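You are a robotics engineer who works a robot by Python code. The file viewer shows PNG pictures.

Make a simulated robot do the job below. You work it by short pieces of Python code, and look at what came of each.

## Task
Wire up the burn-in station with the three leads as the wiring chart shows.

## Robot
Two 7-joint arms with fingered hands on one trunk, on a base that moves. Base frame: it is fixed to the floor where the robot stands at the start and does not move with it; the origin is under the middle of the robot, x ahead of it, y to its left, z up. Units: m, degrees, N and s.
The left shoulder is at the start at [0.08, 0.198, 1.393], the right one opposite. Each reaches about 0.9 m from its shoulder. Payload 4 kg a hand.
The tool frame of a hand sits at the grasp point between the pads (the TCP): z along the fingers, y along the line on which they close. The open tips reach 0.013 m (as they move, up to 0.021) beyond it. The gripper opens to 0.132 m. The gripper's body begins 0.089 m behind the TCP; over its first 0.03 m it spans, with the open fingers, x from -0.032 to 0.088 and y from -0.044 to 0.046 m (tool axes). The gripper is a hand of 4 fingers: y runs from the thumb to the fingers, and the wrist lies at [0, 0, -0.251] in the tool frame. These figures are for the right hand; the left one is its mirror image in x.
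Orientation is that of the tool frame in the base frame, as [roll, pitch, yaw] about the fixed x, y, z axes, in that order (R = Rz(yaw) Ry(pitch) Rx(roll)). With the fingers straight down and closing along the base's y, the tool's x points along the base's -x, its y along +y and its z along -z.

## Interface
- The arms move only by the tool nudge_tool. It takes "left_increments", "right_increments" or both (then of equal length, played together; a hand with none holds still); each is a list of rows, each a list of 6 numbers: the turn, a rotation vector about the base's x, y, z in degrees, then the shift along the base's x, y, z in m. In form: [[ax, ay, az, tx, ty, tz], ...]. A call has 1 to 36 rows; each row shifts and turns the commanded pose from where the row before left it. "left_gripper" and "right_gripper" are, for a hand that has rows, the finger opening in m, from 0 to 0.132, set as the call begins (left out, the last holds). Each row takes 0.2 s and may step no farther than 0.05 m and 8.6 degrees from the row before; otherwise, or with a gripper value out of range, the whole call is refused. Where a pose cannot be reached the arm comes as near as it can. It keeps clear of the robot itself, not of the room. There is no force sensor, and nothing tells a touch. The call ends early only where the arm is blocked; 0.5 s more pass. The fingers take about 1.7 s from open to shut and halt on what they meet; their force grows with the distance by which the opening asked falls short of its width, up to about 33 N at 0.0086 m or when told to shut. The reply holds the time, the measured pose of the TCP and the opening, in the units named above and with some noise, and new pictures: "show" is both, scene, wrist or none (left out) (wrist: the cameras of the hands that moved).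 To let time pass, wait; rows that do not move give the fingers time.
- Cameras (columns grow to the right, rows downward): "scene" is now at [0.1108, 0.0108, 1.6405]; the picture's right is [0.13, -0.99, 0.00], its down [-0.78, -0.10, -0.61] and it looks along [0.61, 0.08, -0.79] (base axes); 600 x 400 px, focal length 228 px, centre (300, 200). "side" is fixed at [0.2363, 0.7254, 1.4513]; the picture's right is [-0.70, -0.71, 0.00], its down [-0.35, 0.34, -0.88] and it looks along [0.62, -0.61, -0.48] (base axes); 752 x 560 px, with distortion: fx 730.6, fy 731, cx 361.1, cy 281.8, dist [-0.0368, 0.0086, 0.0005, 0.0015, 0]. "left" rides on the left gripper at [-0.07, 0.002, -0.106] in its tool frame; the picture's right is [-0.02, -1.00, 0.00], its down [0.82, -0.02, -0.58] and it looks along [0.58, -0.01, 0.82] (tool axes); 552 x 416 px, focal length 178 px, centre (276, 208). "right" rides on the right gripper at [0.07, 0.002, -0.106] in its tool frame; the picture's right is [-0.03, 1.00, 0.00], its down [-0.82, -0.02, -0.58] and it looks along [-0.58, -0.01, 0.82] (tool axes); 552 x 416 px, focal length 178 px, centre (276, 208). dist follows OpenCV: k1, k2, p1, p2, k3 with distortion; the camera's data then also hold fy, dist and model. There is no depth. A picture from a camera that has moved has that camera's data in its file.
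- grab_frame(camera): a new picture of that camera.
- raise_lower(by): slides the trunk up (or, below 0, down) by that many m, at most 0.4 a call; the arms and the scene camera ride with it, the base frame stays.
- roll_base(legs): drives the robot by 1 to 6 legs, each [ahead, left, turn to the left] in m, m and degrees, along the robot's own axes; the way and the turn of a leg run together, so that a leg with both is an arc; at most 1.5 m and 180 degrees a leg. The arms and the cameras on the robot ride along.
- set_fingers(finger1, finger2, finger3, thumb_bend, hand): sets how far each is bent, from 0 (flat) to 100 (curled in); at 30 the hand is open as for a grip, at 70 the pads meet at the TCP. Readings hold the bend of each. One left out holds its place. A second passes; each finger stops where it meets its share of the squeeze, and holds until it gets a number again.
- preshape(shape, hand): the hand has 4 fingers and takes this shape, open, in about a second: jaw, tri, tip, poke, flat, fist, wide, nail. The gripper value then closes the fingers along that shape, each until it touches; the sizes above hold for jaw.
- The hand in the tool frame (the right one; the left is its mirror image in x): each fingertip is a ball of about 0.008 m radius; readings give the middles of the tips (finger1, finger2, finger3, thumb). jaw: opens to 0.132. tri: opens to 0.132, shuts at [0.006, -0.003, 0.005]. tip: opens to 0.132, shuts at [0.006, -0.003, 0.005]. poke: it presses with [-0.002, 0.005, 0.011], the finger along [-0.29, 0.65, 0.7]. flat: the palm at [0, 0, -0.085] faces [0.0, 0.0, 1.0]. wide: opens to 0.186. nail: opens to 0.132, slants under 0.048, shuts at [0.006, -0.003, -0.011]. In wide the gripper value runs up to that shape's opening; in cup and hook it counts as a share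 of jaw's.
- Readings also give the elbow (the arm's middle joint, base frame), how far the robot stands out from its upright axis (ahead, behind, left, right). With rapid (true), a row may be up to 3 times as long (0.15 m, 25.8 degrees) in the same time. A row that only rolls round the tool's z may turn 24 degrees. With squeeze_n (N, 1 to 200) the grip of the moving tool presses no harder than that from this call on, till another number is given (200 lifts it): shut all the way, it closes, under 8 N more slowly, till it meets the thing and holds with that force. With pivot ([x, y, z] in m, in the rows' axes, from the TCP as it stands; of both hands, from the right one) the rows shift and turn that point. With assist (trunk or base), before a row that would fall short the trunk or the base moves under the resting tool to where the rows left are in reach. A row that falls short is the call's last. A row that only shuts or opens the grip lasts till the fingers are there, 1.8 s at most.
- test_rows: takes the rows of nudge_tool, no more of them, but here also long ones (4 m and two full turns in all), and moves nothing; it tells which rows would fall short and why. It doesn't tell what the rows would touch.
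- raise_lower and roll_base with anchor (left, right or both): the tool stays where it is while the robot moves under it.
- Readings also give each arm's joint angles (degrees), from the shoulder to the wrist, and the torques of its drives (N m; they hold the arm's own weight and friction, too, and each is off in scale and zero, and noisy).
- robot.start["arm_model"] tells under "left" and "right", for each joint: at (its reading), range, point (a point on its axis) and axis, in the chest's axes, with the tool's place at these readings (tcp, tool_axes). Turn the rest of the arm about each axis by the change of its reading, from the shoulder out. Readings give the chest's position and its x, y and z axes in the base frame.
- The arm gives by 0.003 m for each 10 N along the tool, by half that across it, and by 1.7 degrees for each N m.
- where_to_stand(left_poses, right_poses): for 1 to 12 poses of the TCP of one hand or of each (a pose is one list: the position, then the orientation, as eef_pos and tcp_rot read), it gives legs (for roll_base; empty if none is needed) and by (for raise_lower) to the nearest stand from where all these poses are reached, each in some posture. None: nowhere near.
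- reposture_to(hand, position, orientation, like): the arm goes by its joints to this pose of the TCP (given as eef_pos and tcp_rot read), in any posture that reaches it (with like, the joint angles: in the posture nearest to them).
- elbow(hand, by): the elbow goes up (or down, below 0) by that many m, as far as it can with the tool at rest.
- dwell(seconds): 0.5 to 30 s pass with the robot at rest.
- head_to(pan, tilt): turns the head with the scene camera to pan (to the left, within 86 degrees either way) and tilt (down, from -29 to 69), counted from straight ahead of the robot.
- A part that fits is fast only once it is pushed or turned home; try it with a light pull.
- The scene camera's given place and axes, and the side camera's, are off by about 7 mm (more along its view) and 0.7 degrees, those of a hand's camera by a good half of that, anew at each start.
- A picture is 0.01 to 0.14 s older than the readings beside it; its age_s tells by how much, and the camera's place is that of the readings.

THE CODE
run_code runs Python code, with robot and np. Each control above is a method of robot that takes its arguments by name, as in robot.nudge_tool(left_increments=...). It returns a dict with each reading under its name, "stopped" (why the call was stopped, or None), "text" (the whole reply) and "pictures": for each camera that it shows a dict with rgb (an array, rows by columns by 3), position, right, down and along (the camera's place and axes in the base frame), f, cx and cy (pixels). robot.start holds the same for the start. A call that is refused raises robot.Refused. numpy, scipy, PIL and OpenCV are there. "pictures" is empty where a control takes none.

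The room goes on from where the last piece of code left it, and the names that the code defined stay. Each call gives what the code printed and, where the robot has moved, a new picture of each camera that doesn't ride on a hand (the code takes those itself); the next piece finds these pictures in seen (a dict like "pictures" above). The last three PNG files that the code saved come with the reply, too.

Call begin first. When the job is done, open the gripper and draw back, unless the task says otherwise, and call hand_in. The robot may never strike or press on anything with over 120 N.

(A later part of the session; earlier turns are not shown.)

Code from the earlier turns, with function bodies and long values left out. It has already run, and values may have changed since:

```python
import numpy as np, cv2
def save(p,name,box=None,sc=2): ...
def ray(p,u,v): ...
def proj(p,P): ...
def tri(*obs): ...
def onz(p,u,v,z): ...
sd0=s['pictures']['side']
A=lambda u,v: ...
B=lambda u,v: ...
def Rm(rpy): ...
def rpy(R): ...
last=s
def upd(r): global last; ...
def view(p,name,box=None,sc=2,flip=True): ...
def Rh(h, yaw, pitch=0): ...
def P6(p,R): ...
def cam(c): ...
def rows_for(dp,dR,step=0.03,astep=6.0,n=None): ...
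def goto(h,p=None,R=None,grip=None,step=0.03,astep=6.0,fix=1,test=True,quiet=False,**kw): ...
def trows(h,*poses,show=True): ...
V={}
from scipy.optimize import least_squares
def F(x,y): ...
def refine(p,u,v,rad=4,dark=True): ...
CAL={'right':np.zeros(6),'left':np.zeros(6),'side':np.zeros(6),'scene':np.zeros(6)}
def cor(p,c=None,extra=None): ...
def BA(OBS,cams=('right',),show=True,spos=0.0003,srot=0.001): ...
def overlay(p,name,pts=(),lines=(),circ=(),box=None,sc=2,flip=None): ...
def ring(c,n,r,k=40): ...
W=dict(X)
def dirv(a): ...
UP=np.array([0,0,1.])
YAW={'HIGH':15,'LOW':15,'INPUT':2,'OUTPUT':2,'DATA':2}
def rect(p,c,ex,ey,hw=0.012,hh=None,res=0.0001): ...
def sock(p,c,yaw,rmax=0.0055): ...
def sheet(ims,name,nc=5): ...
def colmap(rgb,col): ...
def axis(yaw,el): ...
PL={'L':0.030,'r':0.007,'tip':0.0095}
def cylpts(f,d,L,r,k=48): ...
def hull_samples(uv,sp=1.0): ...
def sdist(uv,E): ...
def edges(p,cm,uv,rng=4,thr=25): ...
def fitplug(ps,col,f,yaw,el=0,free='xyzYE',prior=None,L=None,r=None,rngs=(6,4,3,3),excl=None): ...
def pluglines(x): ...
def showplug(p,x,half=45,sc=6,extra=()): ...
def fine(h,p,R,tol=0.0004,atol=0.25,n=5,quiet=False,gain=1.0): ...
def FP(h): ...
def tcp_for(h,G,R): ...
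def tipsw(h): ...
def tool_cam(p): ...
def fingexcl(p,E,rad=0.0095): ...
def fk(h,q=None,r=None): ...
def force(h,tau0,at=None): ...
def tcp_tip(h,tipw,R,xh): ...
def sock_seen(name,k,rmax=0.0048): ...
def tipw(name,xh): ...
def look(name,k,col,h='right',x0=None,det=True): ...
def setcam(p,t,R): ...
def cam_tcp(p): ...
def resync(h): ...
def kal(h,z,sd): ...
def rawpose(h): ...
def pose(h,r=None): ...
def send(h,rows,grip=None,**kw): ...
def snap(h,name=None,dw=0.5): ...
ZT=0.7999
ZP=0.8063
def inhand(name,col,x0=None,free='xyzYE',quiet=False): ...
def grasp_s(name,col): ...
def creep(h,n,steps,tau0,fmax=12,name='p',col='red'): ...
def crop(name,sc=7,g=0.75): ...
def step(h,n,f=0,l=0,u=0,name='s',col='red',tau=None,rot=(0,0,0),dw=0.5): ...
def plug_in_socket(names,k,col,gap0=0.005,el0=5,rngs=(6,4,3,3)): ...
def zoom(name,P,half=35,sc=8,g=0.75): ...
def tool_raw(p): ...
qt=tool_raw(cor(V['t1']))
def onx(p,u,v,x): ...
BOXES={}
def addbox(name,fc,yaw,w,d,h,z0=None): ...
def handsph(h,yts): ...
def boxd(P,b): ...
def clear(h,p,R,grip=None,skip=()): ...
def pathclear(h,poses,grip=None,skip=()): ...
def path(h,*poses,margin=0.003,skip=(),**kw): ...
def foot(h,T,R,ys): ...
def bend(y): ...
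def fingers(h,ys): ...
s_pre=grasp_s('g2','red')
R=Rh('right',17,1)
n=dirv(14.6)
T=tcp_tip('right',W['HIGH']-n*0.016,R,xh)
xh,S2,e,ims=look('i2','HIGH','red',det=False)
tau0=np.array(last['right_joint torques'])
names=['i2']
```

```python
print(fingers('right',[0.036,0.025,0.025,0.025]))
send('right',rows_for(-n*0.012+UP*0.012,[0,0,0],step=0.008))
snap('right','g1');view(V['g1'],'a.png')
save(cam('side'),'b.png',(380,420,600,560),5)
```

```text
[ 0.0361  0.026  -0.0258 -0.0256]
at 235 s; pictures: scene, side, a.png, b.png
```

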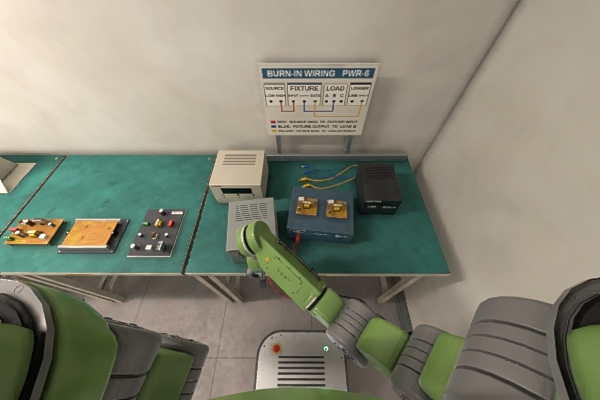

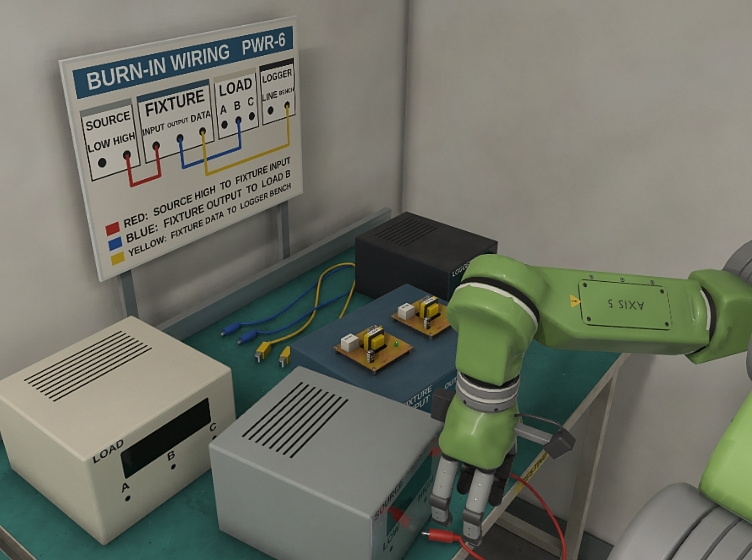

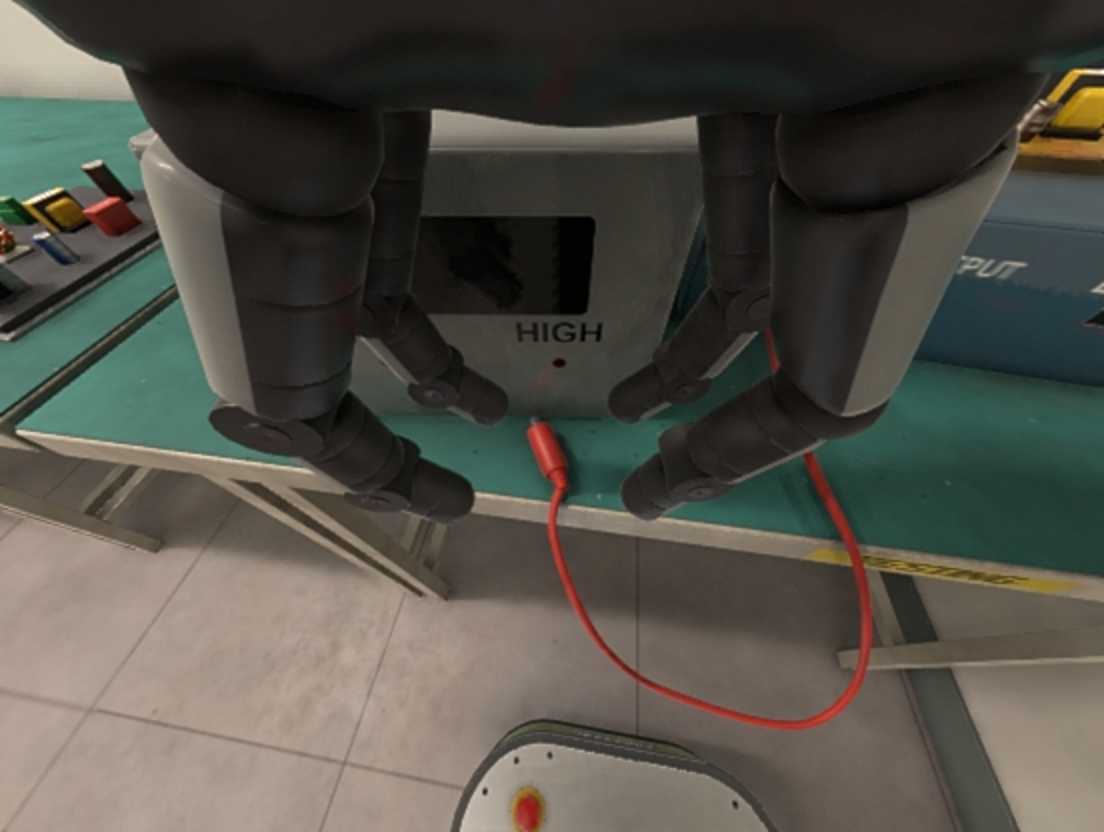

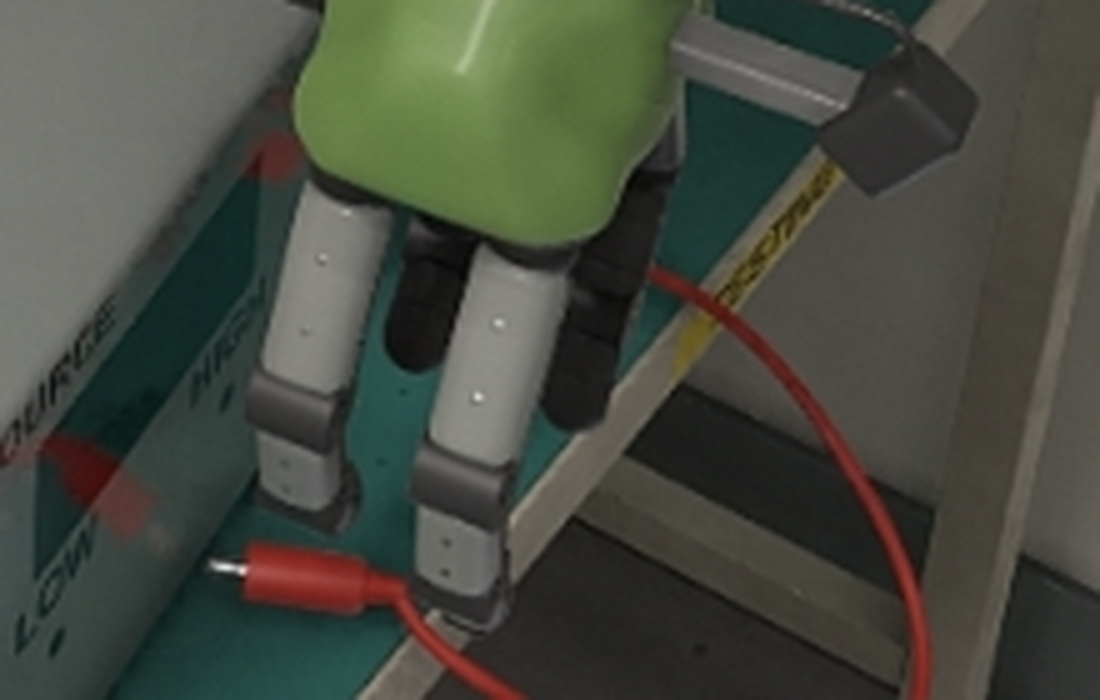

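```python
PL.update(L=0.0263,r=0.0064)
q=cor(V['g1']);f0=onz(q,*F(538,431),ZP);f1=onz(q,*F(557,473),ZP);yw=np.degrees(np.arctan2(*(f0-f1)[1::-1]))
x,E,m=fitplug([q],'red',f0,yw,0,'xyY');print(x,m)
path('right',([0.535,0.228,0.89],Rh('right',22,0)),step=0.01)
upd(robot.preshape(shape='nail',hand='right'))
for g in [0.048,0.035,0.024,0.013,0.0]:
    send('right',[[0]*6],grip=g);upd(robot.dwell(seconds=0.5));print(g,last['right_grip_width'],np.array(last['right_fingertips']).ravel()*1000,last['right_bend'])
snap('right','n0');overlay(V['n0'],'a.png',box=(200,140,340,250),sc=7);
save(cam('side'),'b.png',(420,420,560,560),6)
```

```text
[ 0.593   0.2586  0.8063 36.617   0.      0.0263  0.0064] 0.15562316897998585
right at [0.5342 0.2278 0.8901] q [-50.8, -4.3, 30.8, 78.7, 131.1, 132.6, 77.6] clear (0.022, 'source', np.float64(0.07))
0.048 0.0487 [ 18.2  32.2 -11.1 -18.   32.2 -10.2 -17.9 -32.1 -11.7  18.  -32.1 -11.2] [59.0, 59.0, 59.0, 41.0]
0.035 0.0339 [ 17.5  25.7 -11.  -17.8  25.2 -11.1 -18.3 -25.4 -10.9  17.8 -26.1 -10.5] [64.0, 64.0, 64.0, 48.0]
0.024 0.0229 [ 18.5  20.2 -10.9 -17.2  20.7 -11.1 -18.2 -20.7 -11.4  18.1 -19.7 -11.9] [68.0, 68.0, 68.0, 52.0]
0.013 0.0121 [ 18.6  13.5 -11.2 -17.9  14.1 -11.7 -18.  -14.1 -11.2  18.  -13.9 -10.9] [71.0, 72.0, 72.0, 56.0]
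0.0 0.0 [ 18.5   4.8 -12.1 -18.7   5.5 -11.6 -17.9  -5.3 -12.1  18.1  -5.1 -12.5] [77.0, 76.0, 76.0, 87.0]
at 247 s; pictures: scene, side, a.png, b.png
```

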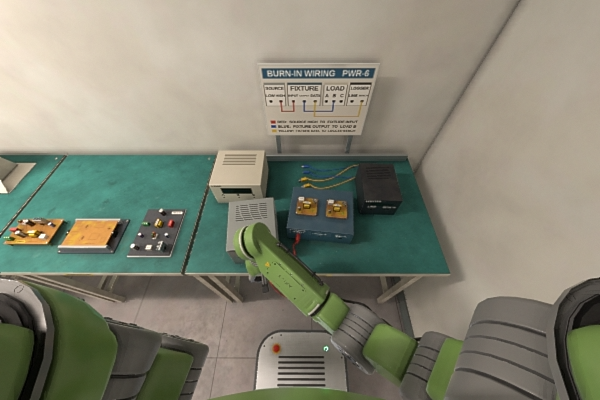

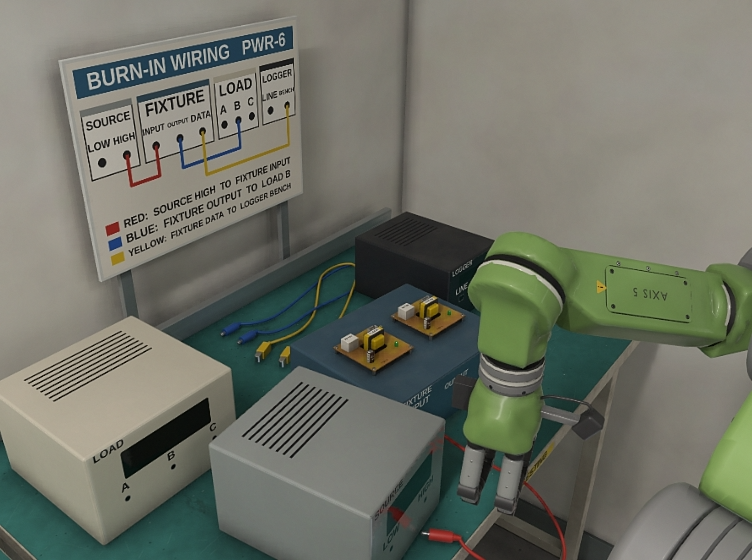

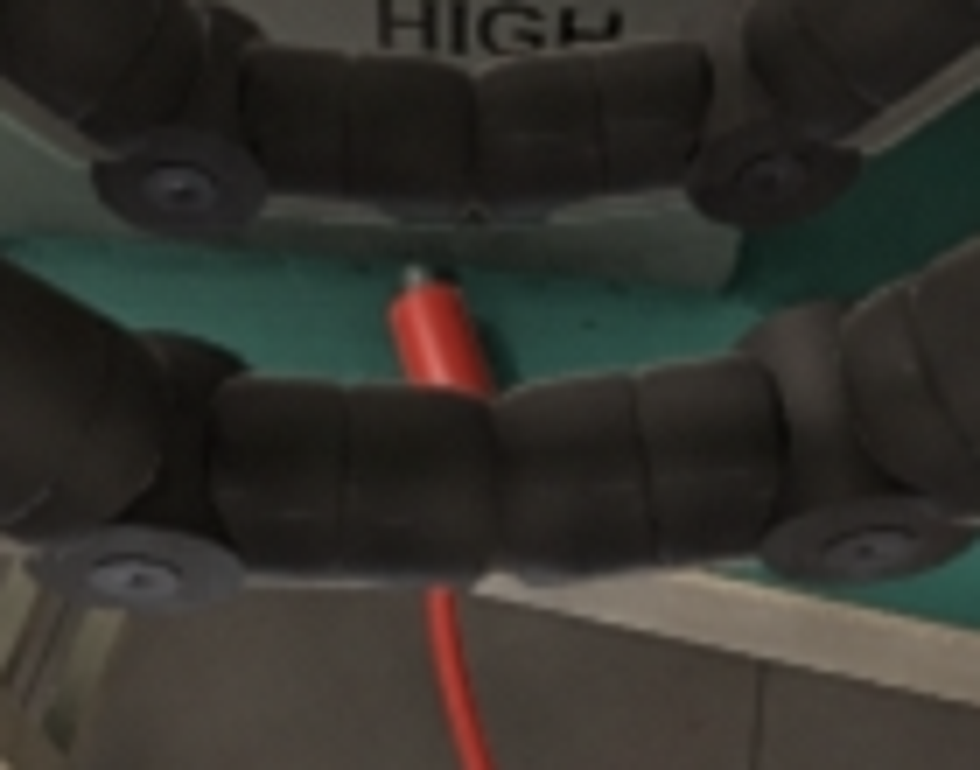

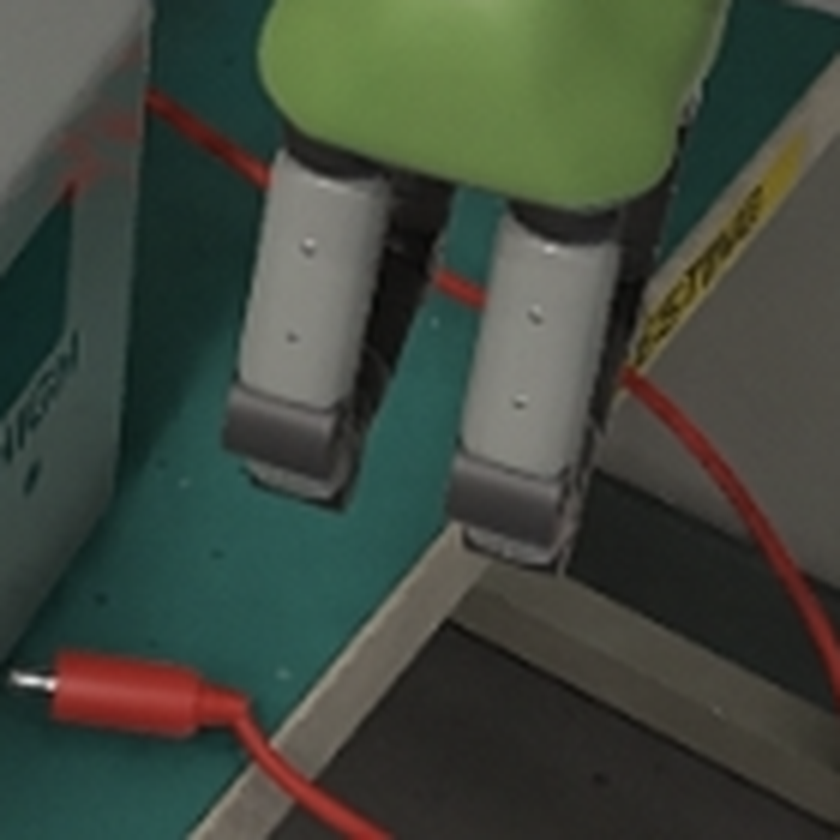

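```python
V['sd0']=dict(sd0,h='side')
q=cor(V['sd0']);so=[]
for k,uv in [('HIGH',B(826,958)[1:]),('OUTPUT',B(917,628)[1:]),('DATA',B(1020,556)[1:]),('LOW',B(723,1106)[1:])]:
    so.append((W[k] if k!='LOW' else np.array([0.5865,0.3285,0.8448]),uv));print(k,proj(q,so[-1][0])-uv)
def res(c): 
    q=cor(V['sd0'],c);return np.r_[np.concatenate([(proj(q,P)-uv)/0.5 for P,uv in so]),c/np.array([.007]*3+[.012]*3)]
c=least_squares(res,np.zeros(6),x_scale=1e-3).x;CAL['side']=c;print(c,res(c))
path('right',([0.52,0.20,0.90],Rh('right',52,0)),grip=0.024,step=0.01)
p=snap('side','sd1');q=cor(p);t,R=pose('right')
Ls=[[t+R@[xx,0,z] for z in(-0.2,0.02)] for xx in(-0.06,-0.04,-0.02,0,0.02)]+[[t+R@[xx,0,z] for xx in(-0.07,0.1)] for z in(-0.16,-0.14,-0.12,-0.1,-0.08,0)]
u,v=proj(q,t+UP*0.08)
overlay(q,'a.png',box=(u-110,v-110,u+110,v+110),sc=5,lines=Ls);
```

```text
HIGH [ 6.2085 -1.2702]
OUTPUT [ 5.0593 -1.6522]
DATA [ 3.9394 -3.5401]
LOW [ 6.464  -1.6718]
[ 0.0015  0.0022 -0.0005  0.0041  0.0032 -0.0109] [ 0.3733  0.9244  0.8353  1.35   -0.8188 -1.5525 -0.3746 -0.7398  0.2158  0.3214 -0.0716  0.338   0.2673 -0.9083]
right at [0.5205 0.1997 0.9004] q [-50.1, -13.0, 38.0, 80.8, 130.4, 134.0, 46.1] clear (0.0412, 'source', np.float64(0.07))
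at 249 s; pictures: scene, side, a.png
```

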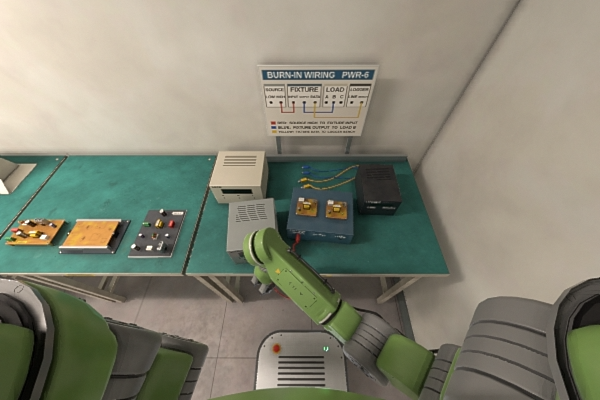

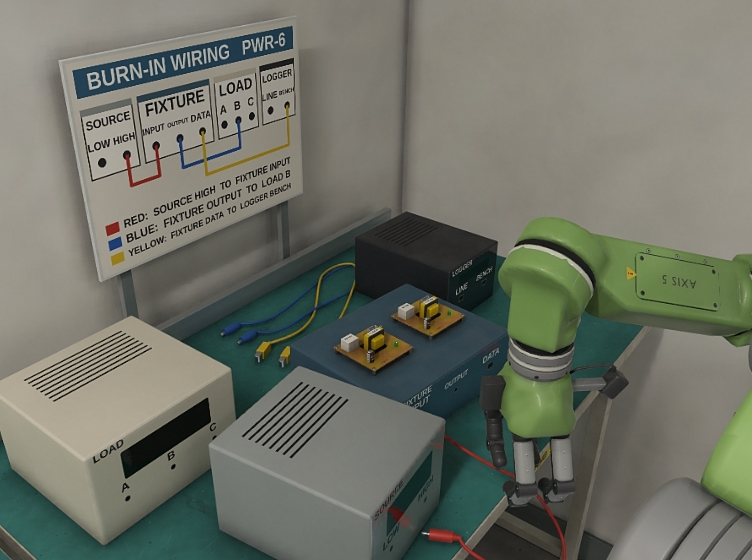

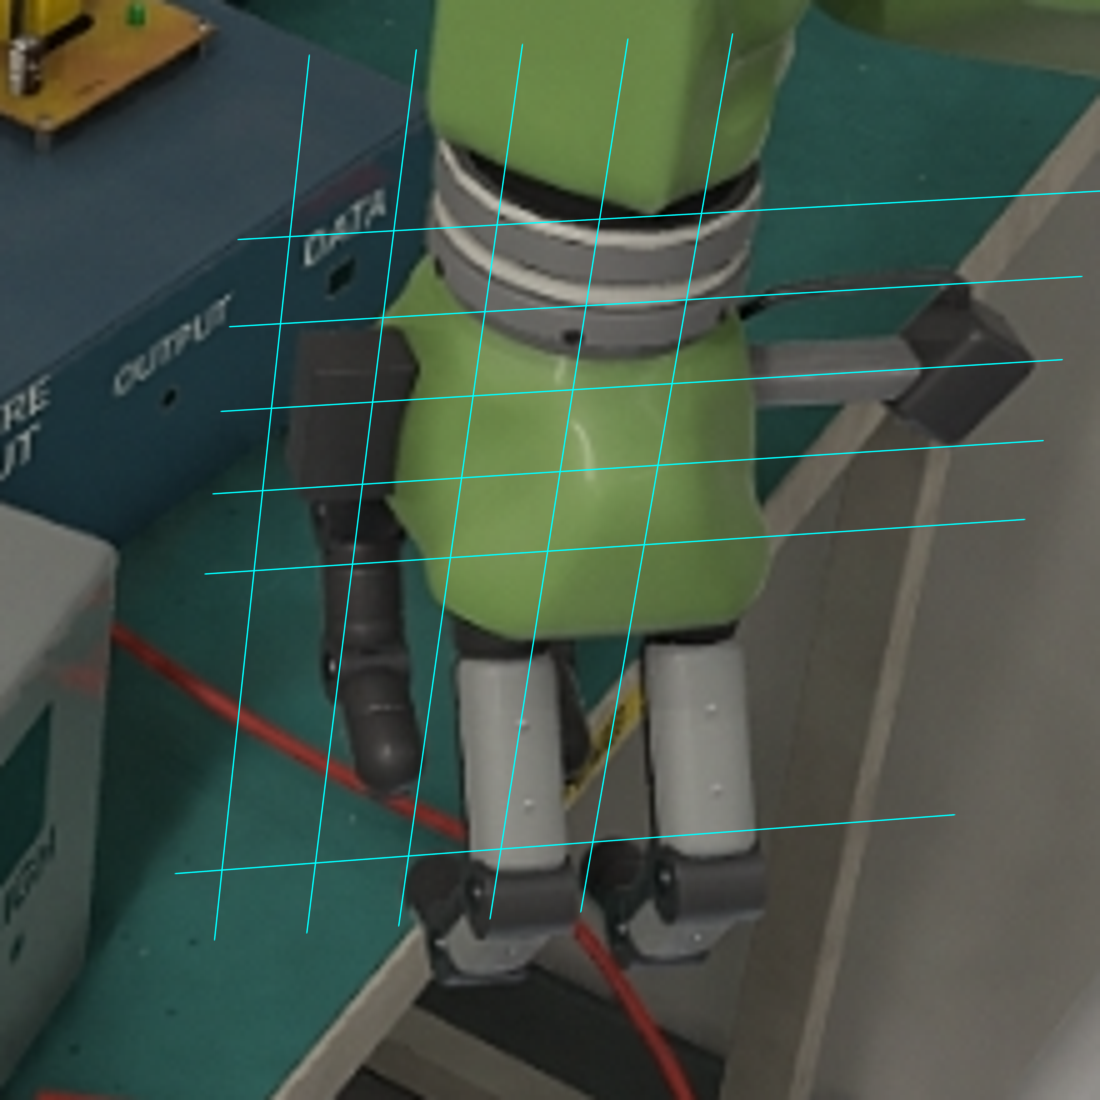

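```python
print(onx(qt,*F(255,433),0.030),onx(qt,*F(425,497),0.027))
q=cor(V['g1'])
E1=onz(q,*F(475,490),ZT);E2=onz(q,*F(900,560),ZT);print(E1,E2)
print('src top',[ (lambda o,d:o+d*((W['HIGH']-o)@dirv(14.6))/(d@dirv(14.6)))(*ray(q,*F(a,b))) for a,b in[(500,152),(650,153),(560,418)]])
de=(E1-E2)/np.linalg.norm(E1-E2);yb=np.degrees(np.arctan2(de[1],de[0]))-90;print(yb)
addbox('bench',E1,yb,3,0.62,0.04,ZT-0.04)
def handsph(h,yts,nail=None):
    nail=last[h+'_shape']=='nail' if nail is None else nail
    S=[]
    for x,sg,yt in zip([0.018,-0.018,-0.018,0.018],[1,1,-1,-1],yts):
        yt=abs(yt);k=np.interp(yt,[0.008,0.015,0.033,0.043,0.074],[0.037,0.04,0.049,0.0524,0.059]);dd=np.interp(yt,[0.008,0.015,0.033,0.043,0.074],[0.025,0.031,0.0465,0.052,0.071])
        ch=np.array([[0.034,-0.095,0.014],[k,-0.05,0.013],[dd,-0.013,0.0105],[yt,0.005,0.008]])
        if nail and yt<0.034: ch=np.array([[0.034,-0.095,0.014],[0.052+0.4*(yt-0.015),-0.05,0.013],[yt+0.021,-0.015,0.0105],[yt,-0.011,0.008]])
        for a,b in zip(ch[:-1],ch[1:]):
            for t in np.linspace(0,1,5)[1:]:
                c=a+(b-a)*t;S.append([x,sg*c[0],c[1],c[2]])
    for x in(-0.019,0,0.019):
        for y in(-0.031,-0.01,0.01,0.031):
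            for z in(-0.104,-0.125): S.append([x,y,z,0.015])
    for y in(-0.007,0.007):
        S+=[[0.074,y,-0.112,0.014],[0.085,y,-0.125,0.014],[0.055,y,-0.135,0.012],[-0.05,y,-0.11,0.007],[-0.05,y,-0.122,0.007],[-0.05,y,-0.134,0.007]]
    S+=[[0,0,-0.16,0.04],[0,0,-0.2,0.045],[0,0,-0.251,0.065]]
    S=np.array(S)
    if h=='left': S[:,0]*=-1
    return S
def FP(h): return np.array([-0.018 if h=='right' else 0.018,0,-0.011 if last[h+'_shape']=='nail' else 0.005])
xp=x.copy();G=xp[:3]-dirv(xp[3])*0.0195;G[2]=ZT+0.0082
for yw in(36,30,25):
    for pt in(5,8,11):
        R=Rh('right',yw,pt);c=clear('right',tcp_for('right',G,R),R,0.024);print(yw,pt,round(c['source']*1000,1),round(c['bench']*1000,1))
```

```text
[ 0.03    0.0524 -0.0506] [ 0.027   0.0353 -0.0158]
[0.5546 0.28   0.7999] [0.5742 0.0874 0.7999]
src top [array([0.6022, 0.2681, 0.9275]), array([0.6127, 0.2279, 0.9274]), array([0.6068, 0.2504, 0.8025])]
5.807783173767277
36 5 -1.7 -2.7
36 8 1.8 -4.5
36 11 3.7 -6.3
30 5 -1.8 -2.1
30 8 3.4 -4.0
30 11 8.6 -5.8
25 5 -1.6 -1.3
25 8 3.6 -3.2
25 11 8.9 -5.1
at 249 s; pictures: none, as the robot has not moved
```

```python
upd(robot.preshape(shape='jaw',hand='right'))
send('right',[[0]*6],grip=0.026)
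print(fingers('right',[0.034,0.0195,0.0195,0.012]))
R=Rh('right',34,7);G=xp[:3]-dirv(xp[3])*0.0195;G[2]=ZT+0.0085;T=tcp_for('right',G,R);print(clear('right',T,R))
path('right',(T+[-0.005,-0.003,0.04],R),(T+[0,0,0.016],R),step=0.01)
snap('right','g1');q=cor(V['g1'])
x,E,m=fitplug([q],'red',xp[:3],xp[3],0,'xyY',rngs=(4,3));print(x,m)
overlay(q,'a.png',lines=foot('right',T,R,np.array(last['right_fingertips'])[:,1])+pluglines(x),box=(180,90,360,250),sc=6);
```

```text
[ 0.0345  0.0206 -0.0194 -0.0127]
{'fixture': 0.09856717425410413, 'boards': 0.15806078249581088, 'source': 0.003427970137556877, 'load': 0.27873756909098735, 'logger': 0.3807894437170889, 'chart': 0.5468840147663988, 'rail': 0.5273005050477036, 'bench': -0.0005150567828893478}
right at [0.5616 0.2358 0.8277] q [-49.5, -1.6, 21.4, 76.0, 142.9, 108.7, 77.9] clear (0.0078, 'source', np.float64(2.0))
[ 0.5936  0.2572  0.8063 37.2173  0.      0.0263  0.0064] 0.2549211384901753
at 257 s; pictures: scene, side, a.png
```

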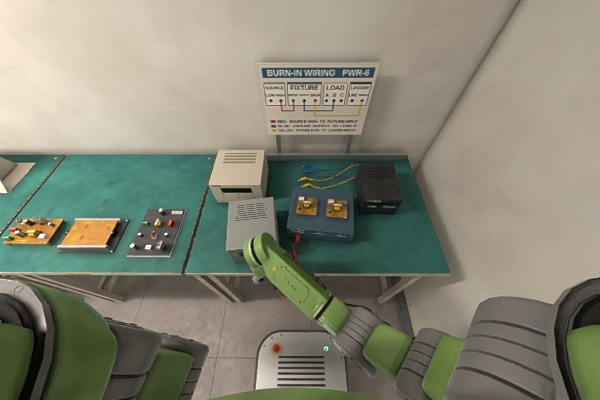

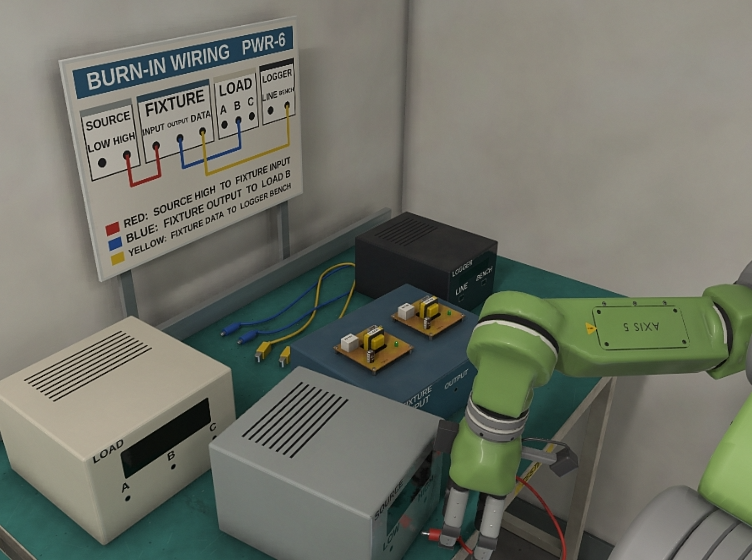

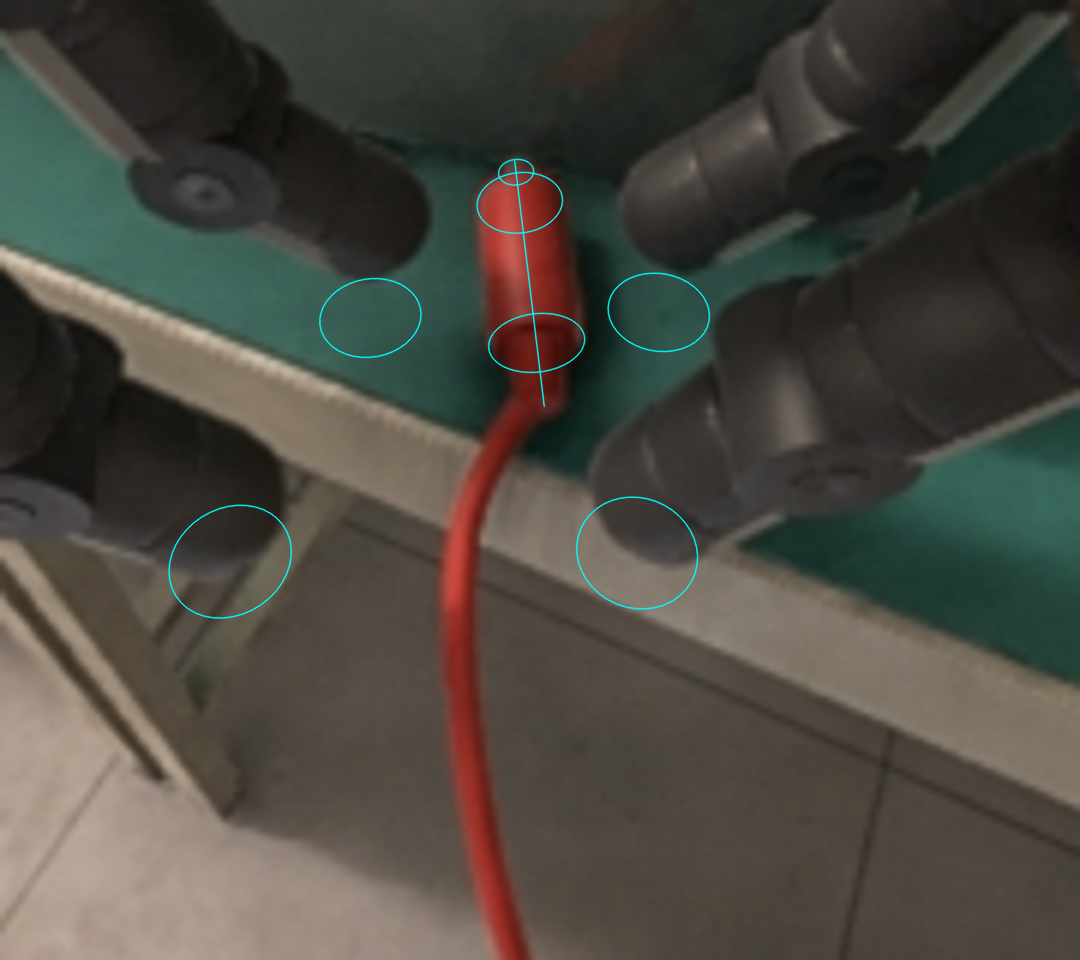

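```python
R=Rh('right',35,7);G=x[:3]-dirv(x[3])*0.0185;G[2]=ZT+0.0085;T=tcp_for('right',G,R);n=dirv(35)
goto('right',T+[0,0,0.004],R,step=0.005,fix=0);snap('right');tau0=np.array(last['right_joint torques'])
for i in range(6):
    Fl=step('right',n,0,0,-1.2,'g2',col=None)
    if np.linalg.norm(Fl)>1.5: break
upd(robot.set_fingers(finger2=68.5,finger3=68.5,hand='right'))
snap('right','g3');print(force('right',tau0),last['right_fingertips'])
send('right',[[0,0,0,0,0,0.003]]*3);snap('right','g4');print(last['right_fingertips'])
sheet([crop('g2'),crop('g3'),crop('g4')],'a.png',3)
```

```text
right at [0.563  0.2352 0.8152] err [-0.6624 -0.1207  0.0433] ang 0.32 q [-49.6, -1.1, 20.0, 75.0, 143.8, 105.7, 79.0] w 0.0324 elb [0.3676, -0.0414, 1.0839]
g2 tcp [0.5621 0.2361 0.8141] F [-0.8 -0.1  0.8] [-18.   20.6   4.6 -18.4 -19.4   5.4]
g2 tcp [0.5616 0.2361 0.8129] F [-4.1  1.   2.5] [-18.   20.6   4.6 -18.4 -19.4   5.4]
[ 1.7741 -1.6891  7.3694] [[0.0178, 0.0345, 0.0047], [-0.018, 0.0132, 0.0058], [-0.0179, -0.0117, 0.0047], [0.0194, -0.0119, 0.0058]]
[[0.0178, 0.0345, 0.0047], [-0.0176, 0.0109, 0.0047], [-0.0175, -0.0104, 0.0049], [0.0179, -0.013, 0.0056]]
at 264 s; pictures: scene, side, a.png
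```

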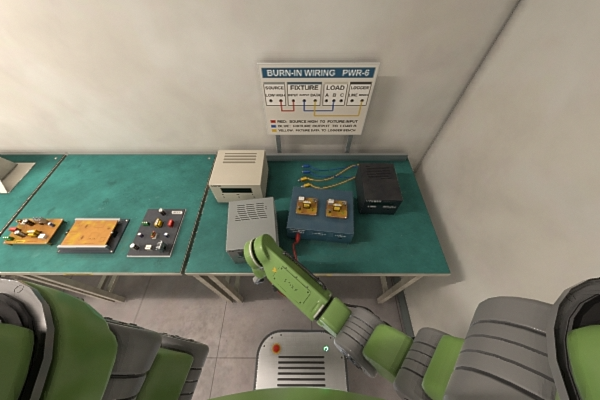

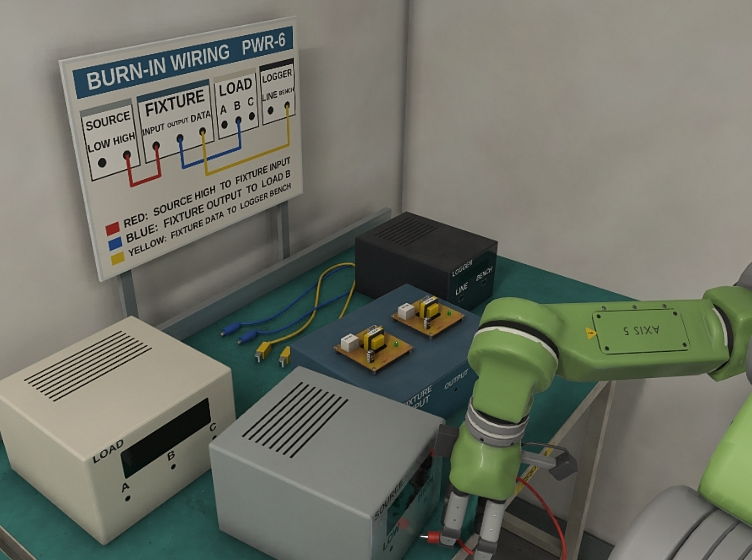

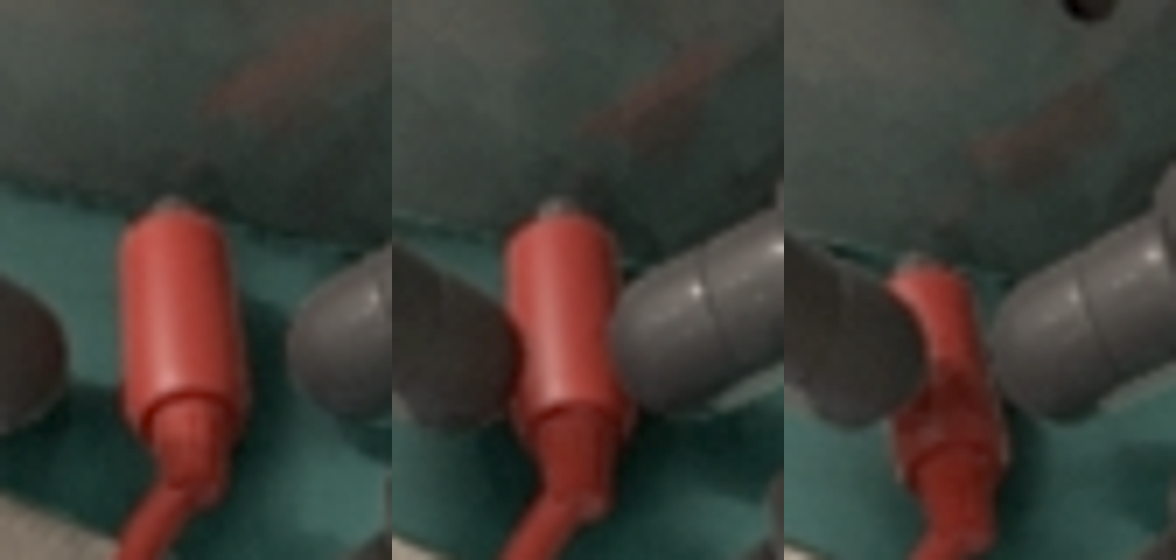

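```python
print(fingers('right',[0.034,0.021,0.021,0.014]))
addbox('bench',E1-dirv(yb)*0.0015,yb,3,0.62,0.04,ZT-0.04)
send('right',[[0,0,0,-0.001,0,0.005]]*3);snap('right','g1');q=cor(V['g1'])
x,E,m=fitplug([q],'red',x[:3],x[3],0,'xyY',rngs=(5,4,3));print(x,m);xp=x.copy()
path('right',([0.535,0.225,0.875],Rh('right',20,8)),step=0.01)
upd(robot.preshape(shape='nail',hand='right'));send('right',[[0]*6],grip=0.025)
G=xp[:3]-dirv(xp[3])*0.0195;G[2]=ZT+0.0082
for yw in(26,22,18,14):
    for pt in(7,9):
        R=Rh('right',yw,pt);T=tcp_for('right',G,R);S=handsph('right',[0.0205]*4);P=T+S[:,:3]@R.T;d=boxd(P,BOXES['bench'])-S[:,3]
        print(yw,pt,'source',round(clear('right',T,R,0.025)['source']*1000,1),'bench per finger',[round(d[12*i:12*i+12].min()*1000,1) for i in range(4)])
```

```text
[ 0.0345  0.0199 -0.0208 -0.0152]
[ 0.5906  0.2615  0.8063 41.6455  0.      0.0263  0.0064] 0.14934605278099866
right at [0.5356 0.2249 0.876 ] q [-53.1, -8.1, 27.7, 84.9, 133.2, 121.7, 87.5] clear (0.0148, 'source', np.float64(0.07))
26 7 source 2.6 bench per finger [np.float64(13.3), np.float64(0.2), np.float64(0.2), np.float64(-2.9)]
26 9 source 6.2 bench per finger [np.float64(13.0), np.float64(0.2), np.float64(0.2), np.float64(-4.1)]
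22 7 source 2.9 bench per finger [np.float64(12.8), np.float64(0.2), np.float64(0.2), np.float64(-1.9)]
22 9 source 6.5 bench per finger [np.float64(12.4), np.float64(0.2), np.float64(0.2), np.float64(-3.1)]
18 7 source 3.3 bench per finger [np.float64(12.0), np.float64(0.2), np.float64(0.2), np.float64(-0.0)]
18 9 source 6.8 bench per finger [np.float64(11.6), np.float64(0.2), np.float64(0.2), np.float64(-0.9)]
14 7 source 3.6 bench per finger [np.float64(11.1), np.float64(0.2), np.float64(0.2), np.float64(2.4)]
14 9 source 7.1 bench per finger [np.float64(10.7), np.float64(0.2), np.float64(0.2), np.float64(1.7)]
at 272 s; pictures: scene, side
```

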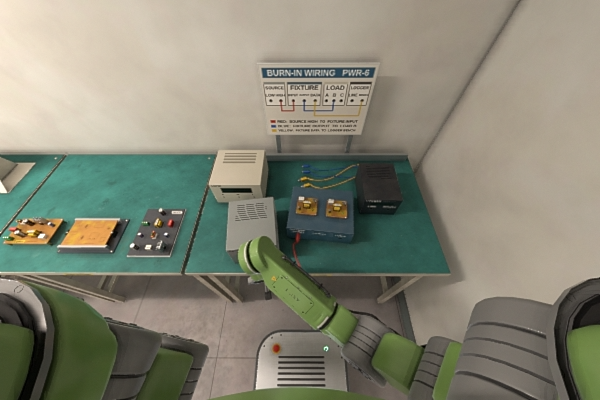

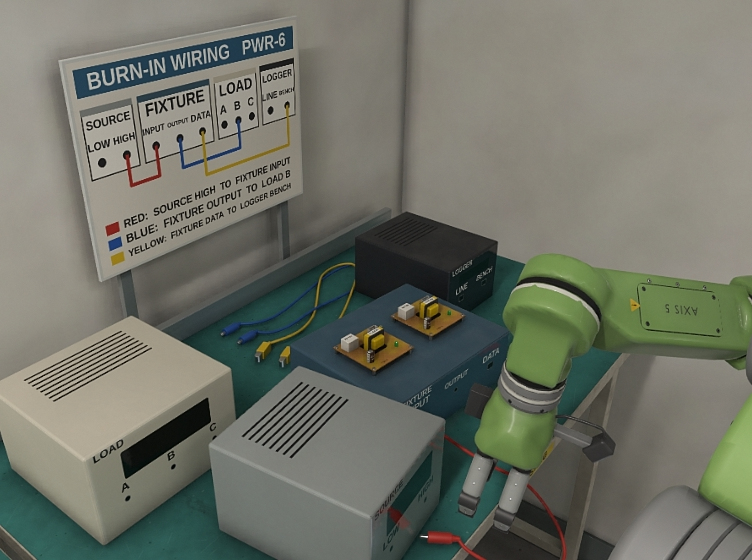

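```python
R=Rh('right',32,6.5);G=xp[:3]-dirv(xp[3])*0.0185;G[2]=ZT+0.0082;T=tcp_for('right',G,R);n=dirv(32)
print(clear('right',T+[0,0,0.003],R))
path('right',(T+[-0.004,-0.002,0.04],R),(T+[0,0,0.016],R),step=0.01,margin=0.001)
snap('right','g1');q=cor(V['g1'])
x,E,m=fitplug([q],'red',xp[:3],xp[3],0,'xyY',rngs=(4,3));print(x,m)
G=x[:3]-dirv(x[3])*0.0185;G[2]=ZT+0.0082;T=tcp_for('right',G,R)
goto('right',T+[0,0,0.007],R,step=0.005,fix=0);snap('right');tau0=np.array(last['right_joint torques'])
for i in range(7):
    Fl=step('right',n,0,0,-1.2,'g2',col=None)
    if np.linalg.norm(Fl)>4: break
print('above ideal',pose('right')[0]-T)
overlay(V['g2'],'a.png',box=(200,140,340,270),sc=7);
```

```text
{'fixture': 0.0919388507455929, 'boards': 0.15069245522411964, 'source': 0.0007123220252747897, 'load': 0.27610424816117546, 'logger': 0.37161971923956616, 'chart': 0.5452212604354413, 'rail': 0.5217726957383633, 'bench': -0.0004946959946526084}
Traceback (most recent call last):
  File "code59", line 4, in <module>
    path('right',(T+[-0.004,-0.002,0.04],R),(T+[0,0,0.016],R),step=0.01,margin=0.001)
    ~~~~^^^^^^^^^^^^^^^^^^^^^^^^^^^^^^^^^^^^^^^^^^^^^^^^^^^^^^^^^^^^^^^^^^^^^^^^^^^^^
  File "code44", line 47, in path
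    if w[0]<margin: raise RuntimeError(f'too near {w}')
                    ^^^^^^^^^^^^^^^^^^^^^^^^^^^^^^^^^^^
RuntimeError: too near (0.0007, 'source', np.float64(2.0))
at 272 s; pictures: none, as the robot has not moved
```

```python
R=Rh('right',31,7.5);G=xp[:3]-dirv(xp[3])*0.0185;G[2]=ZT+0.0082;T=tcp_for('right',G,R);n=dirv(31)
path('right',(T+[-0.004,-0.002,0.04],R),(T+[0,0,0.016],R),step=0.01,margin=0.001)
snap('right','g1');q=cor(V['g1'])
x,E,m=fitplug([q],'red',xp[:3],xp[3],0,'xyY',rngs=(4,3));print(x,m)
G=x[:3]-dirv(x[3])*0.0185;G[2]=ZT+0.0082;T=tcp_for('right',G,R)
goto('right',T+[0,0,0.007],R,step=0.005,fix=0);snap('right');tau0=np.array(last['right_joint torques'])
for i in range(7):
    Fl=step('right',n,0,0,-1.2,'g2',col=None)
    if np.linalg.norm(Fl)>4: break
print('above ideal',pose('right')[0]-T)
overlay(V['g2'],'a.png',box=(200,140,340,270),sc=7);
```

```text
right at [0.5629 0.24   0.8104] q [-50.1, 0.4, 18.4, 73.8, 144.3, 103.7, 84.4] clear (0.0024, 'source', np.float64(2.0))
[ 0.5913  0.2619  0.8063 40.7315  0.      0.0263  0.0064] 0.24436768522775765
right at [0.5634 0.2416 0.8012] err [ 0.2648  0.2769 -0.6485] ang 0.13 q [-50.2, 1.3, 17.3, 72.6, 145.2, 101.6, 85.4] w 0.0233 elb [0.3738, -0.0355, 1.0849]
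g2 tcp [0.5632 0.242  0.8   ] F [0.  0.2 0. ] [-17.7  19.6 -11.3 -18.4 -20.5 -10.7]
g2 tcp [0.5637 0.2418 0.7988] F [ 0.1 -0.1  0.4] [-17.7  19.6 -11.3 -18.4 -20.5 -10.7]
g2 tcp [0.5639 0.2417 0.798 ] F [-0.6  0.   1.5] [-17.7  19.6 -11.3 -18.4 -20.5 -10.7]
g2 tcp [0.564  0.242  0.7972] F [-1.2 -1.   2.8] [-17.7  19.6 -11.3 -18.4 -20.5 -10.7]
g2 tcp [0.5638 0.2424 0.7966] F [-1.  -0.8  5.5] [-17.7  19.6 -11.3 -18.4 -20.5 -10.7]
above ideal [0.0006 0.001  0.0017]
at 281 s; pictures: scene, side, a.png
```

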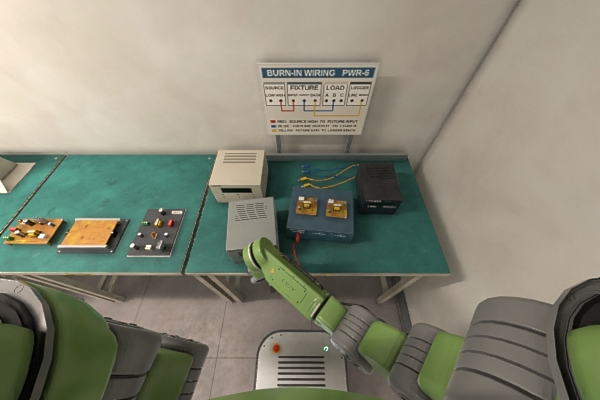

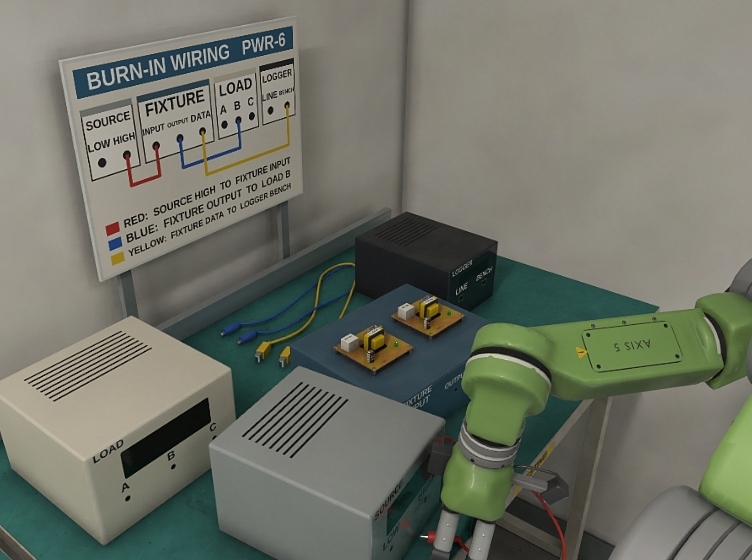

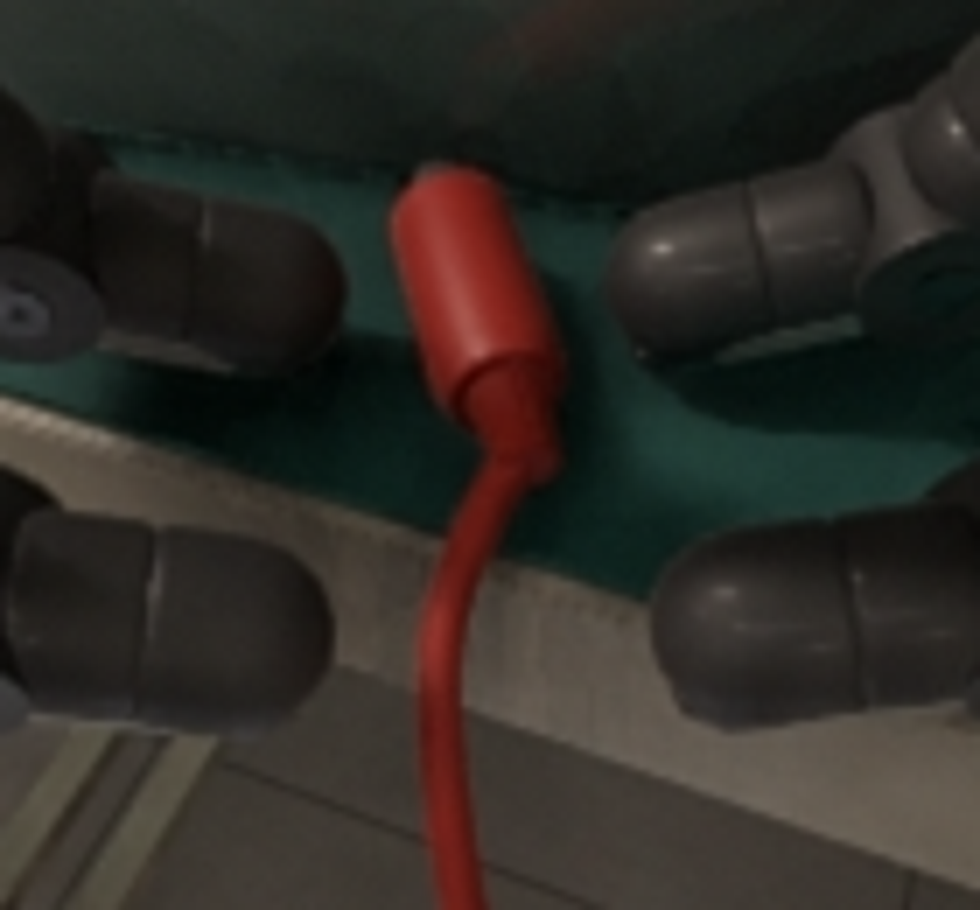

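```python
BOX=(242,195,298,275)
send('right',[[0]*6],grip=0.0,squeeze_n=12)
snap('right','g3');print(force('right',tau0),np.array(last['right_fingertips']).ravel()*1000,last['right_grip_width'])
send('right',[[0,0,0,0,0,0.003]]*3);snap('right','g4');print(np.array(last['right_fingertips']).ravel()*1000,last['right_grip_width'])
def crop2(name,sc=6,g=0.7):
    im=overlay(V[name],None,box=(230,150,310,270),sc=sc);return (255*(im/255.)**g).astype(np.uint8)
sheet([crop2('g2'),crop2('g3'),crop2('g4')],'a.png',3)
```

```text
[-0.8438 -0.452   2.9567] [ 17.8   5.2  -8.9 -18.1  11.4 -11.5 -18.9 -12.7 -11.9  18.8  -5.   -9.6] 0.0
[ 17.8   5.2  -8.9 -18.1  11.4 -11.5 -18.9 -12.7 -11.9  18.8  -5.   -9.6] 0.0
at 285 s; pictures: scene, side, a.png
```

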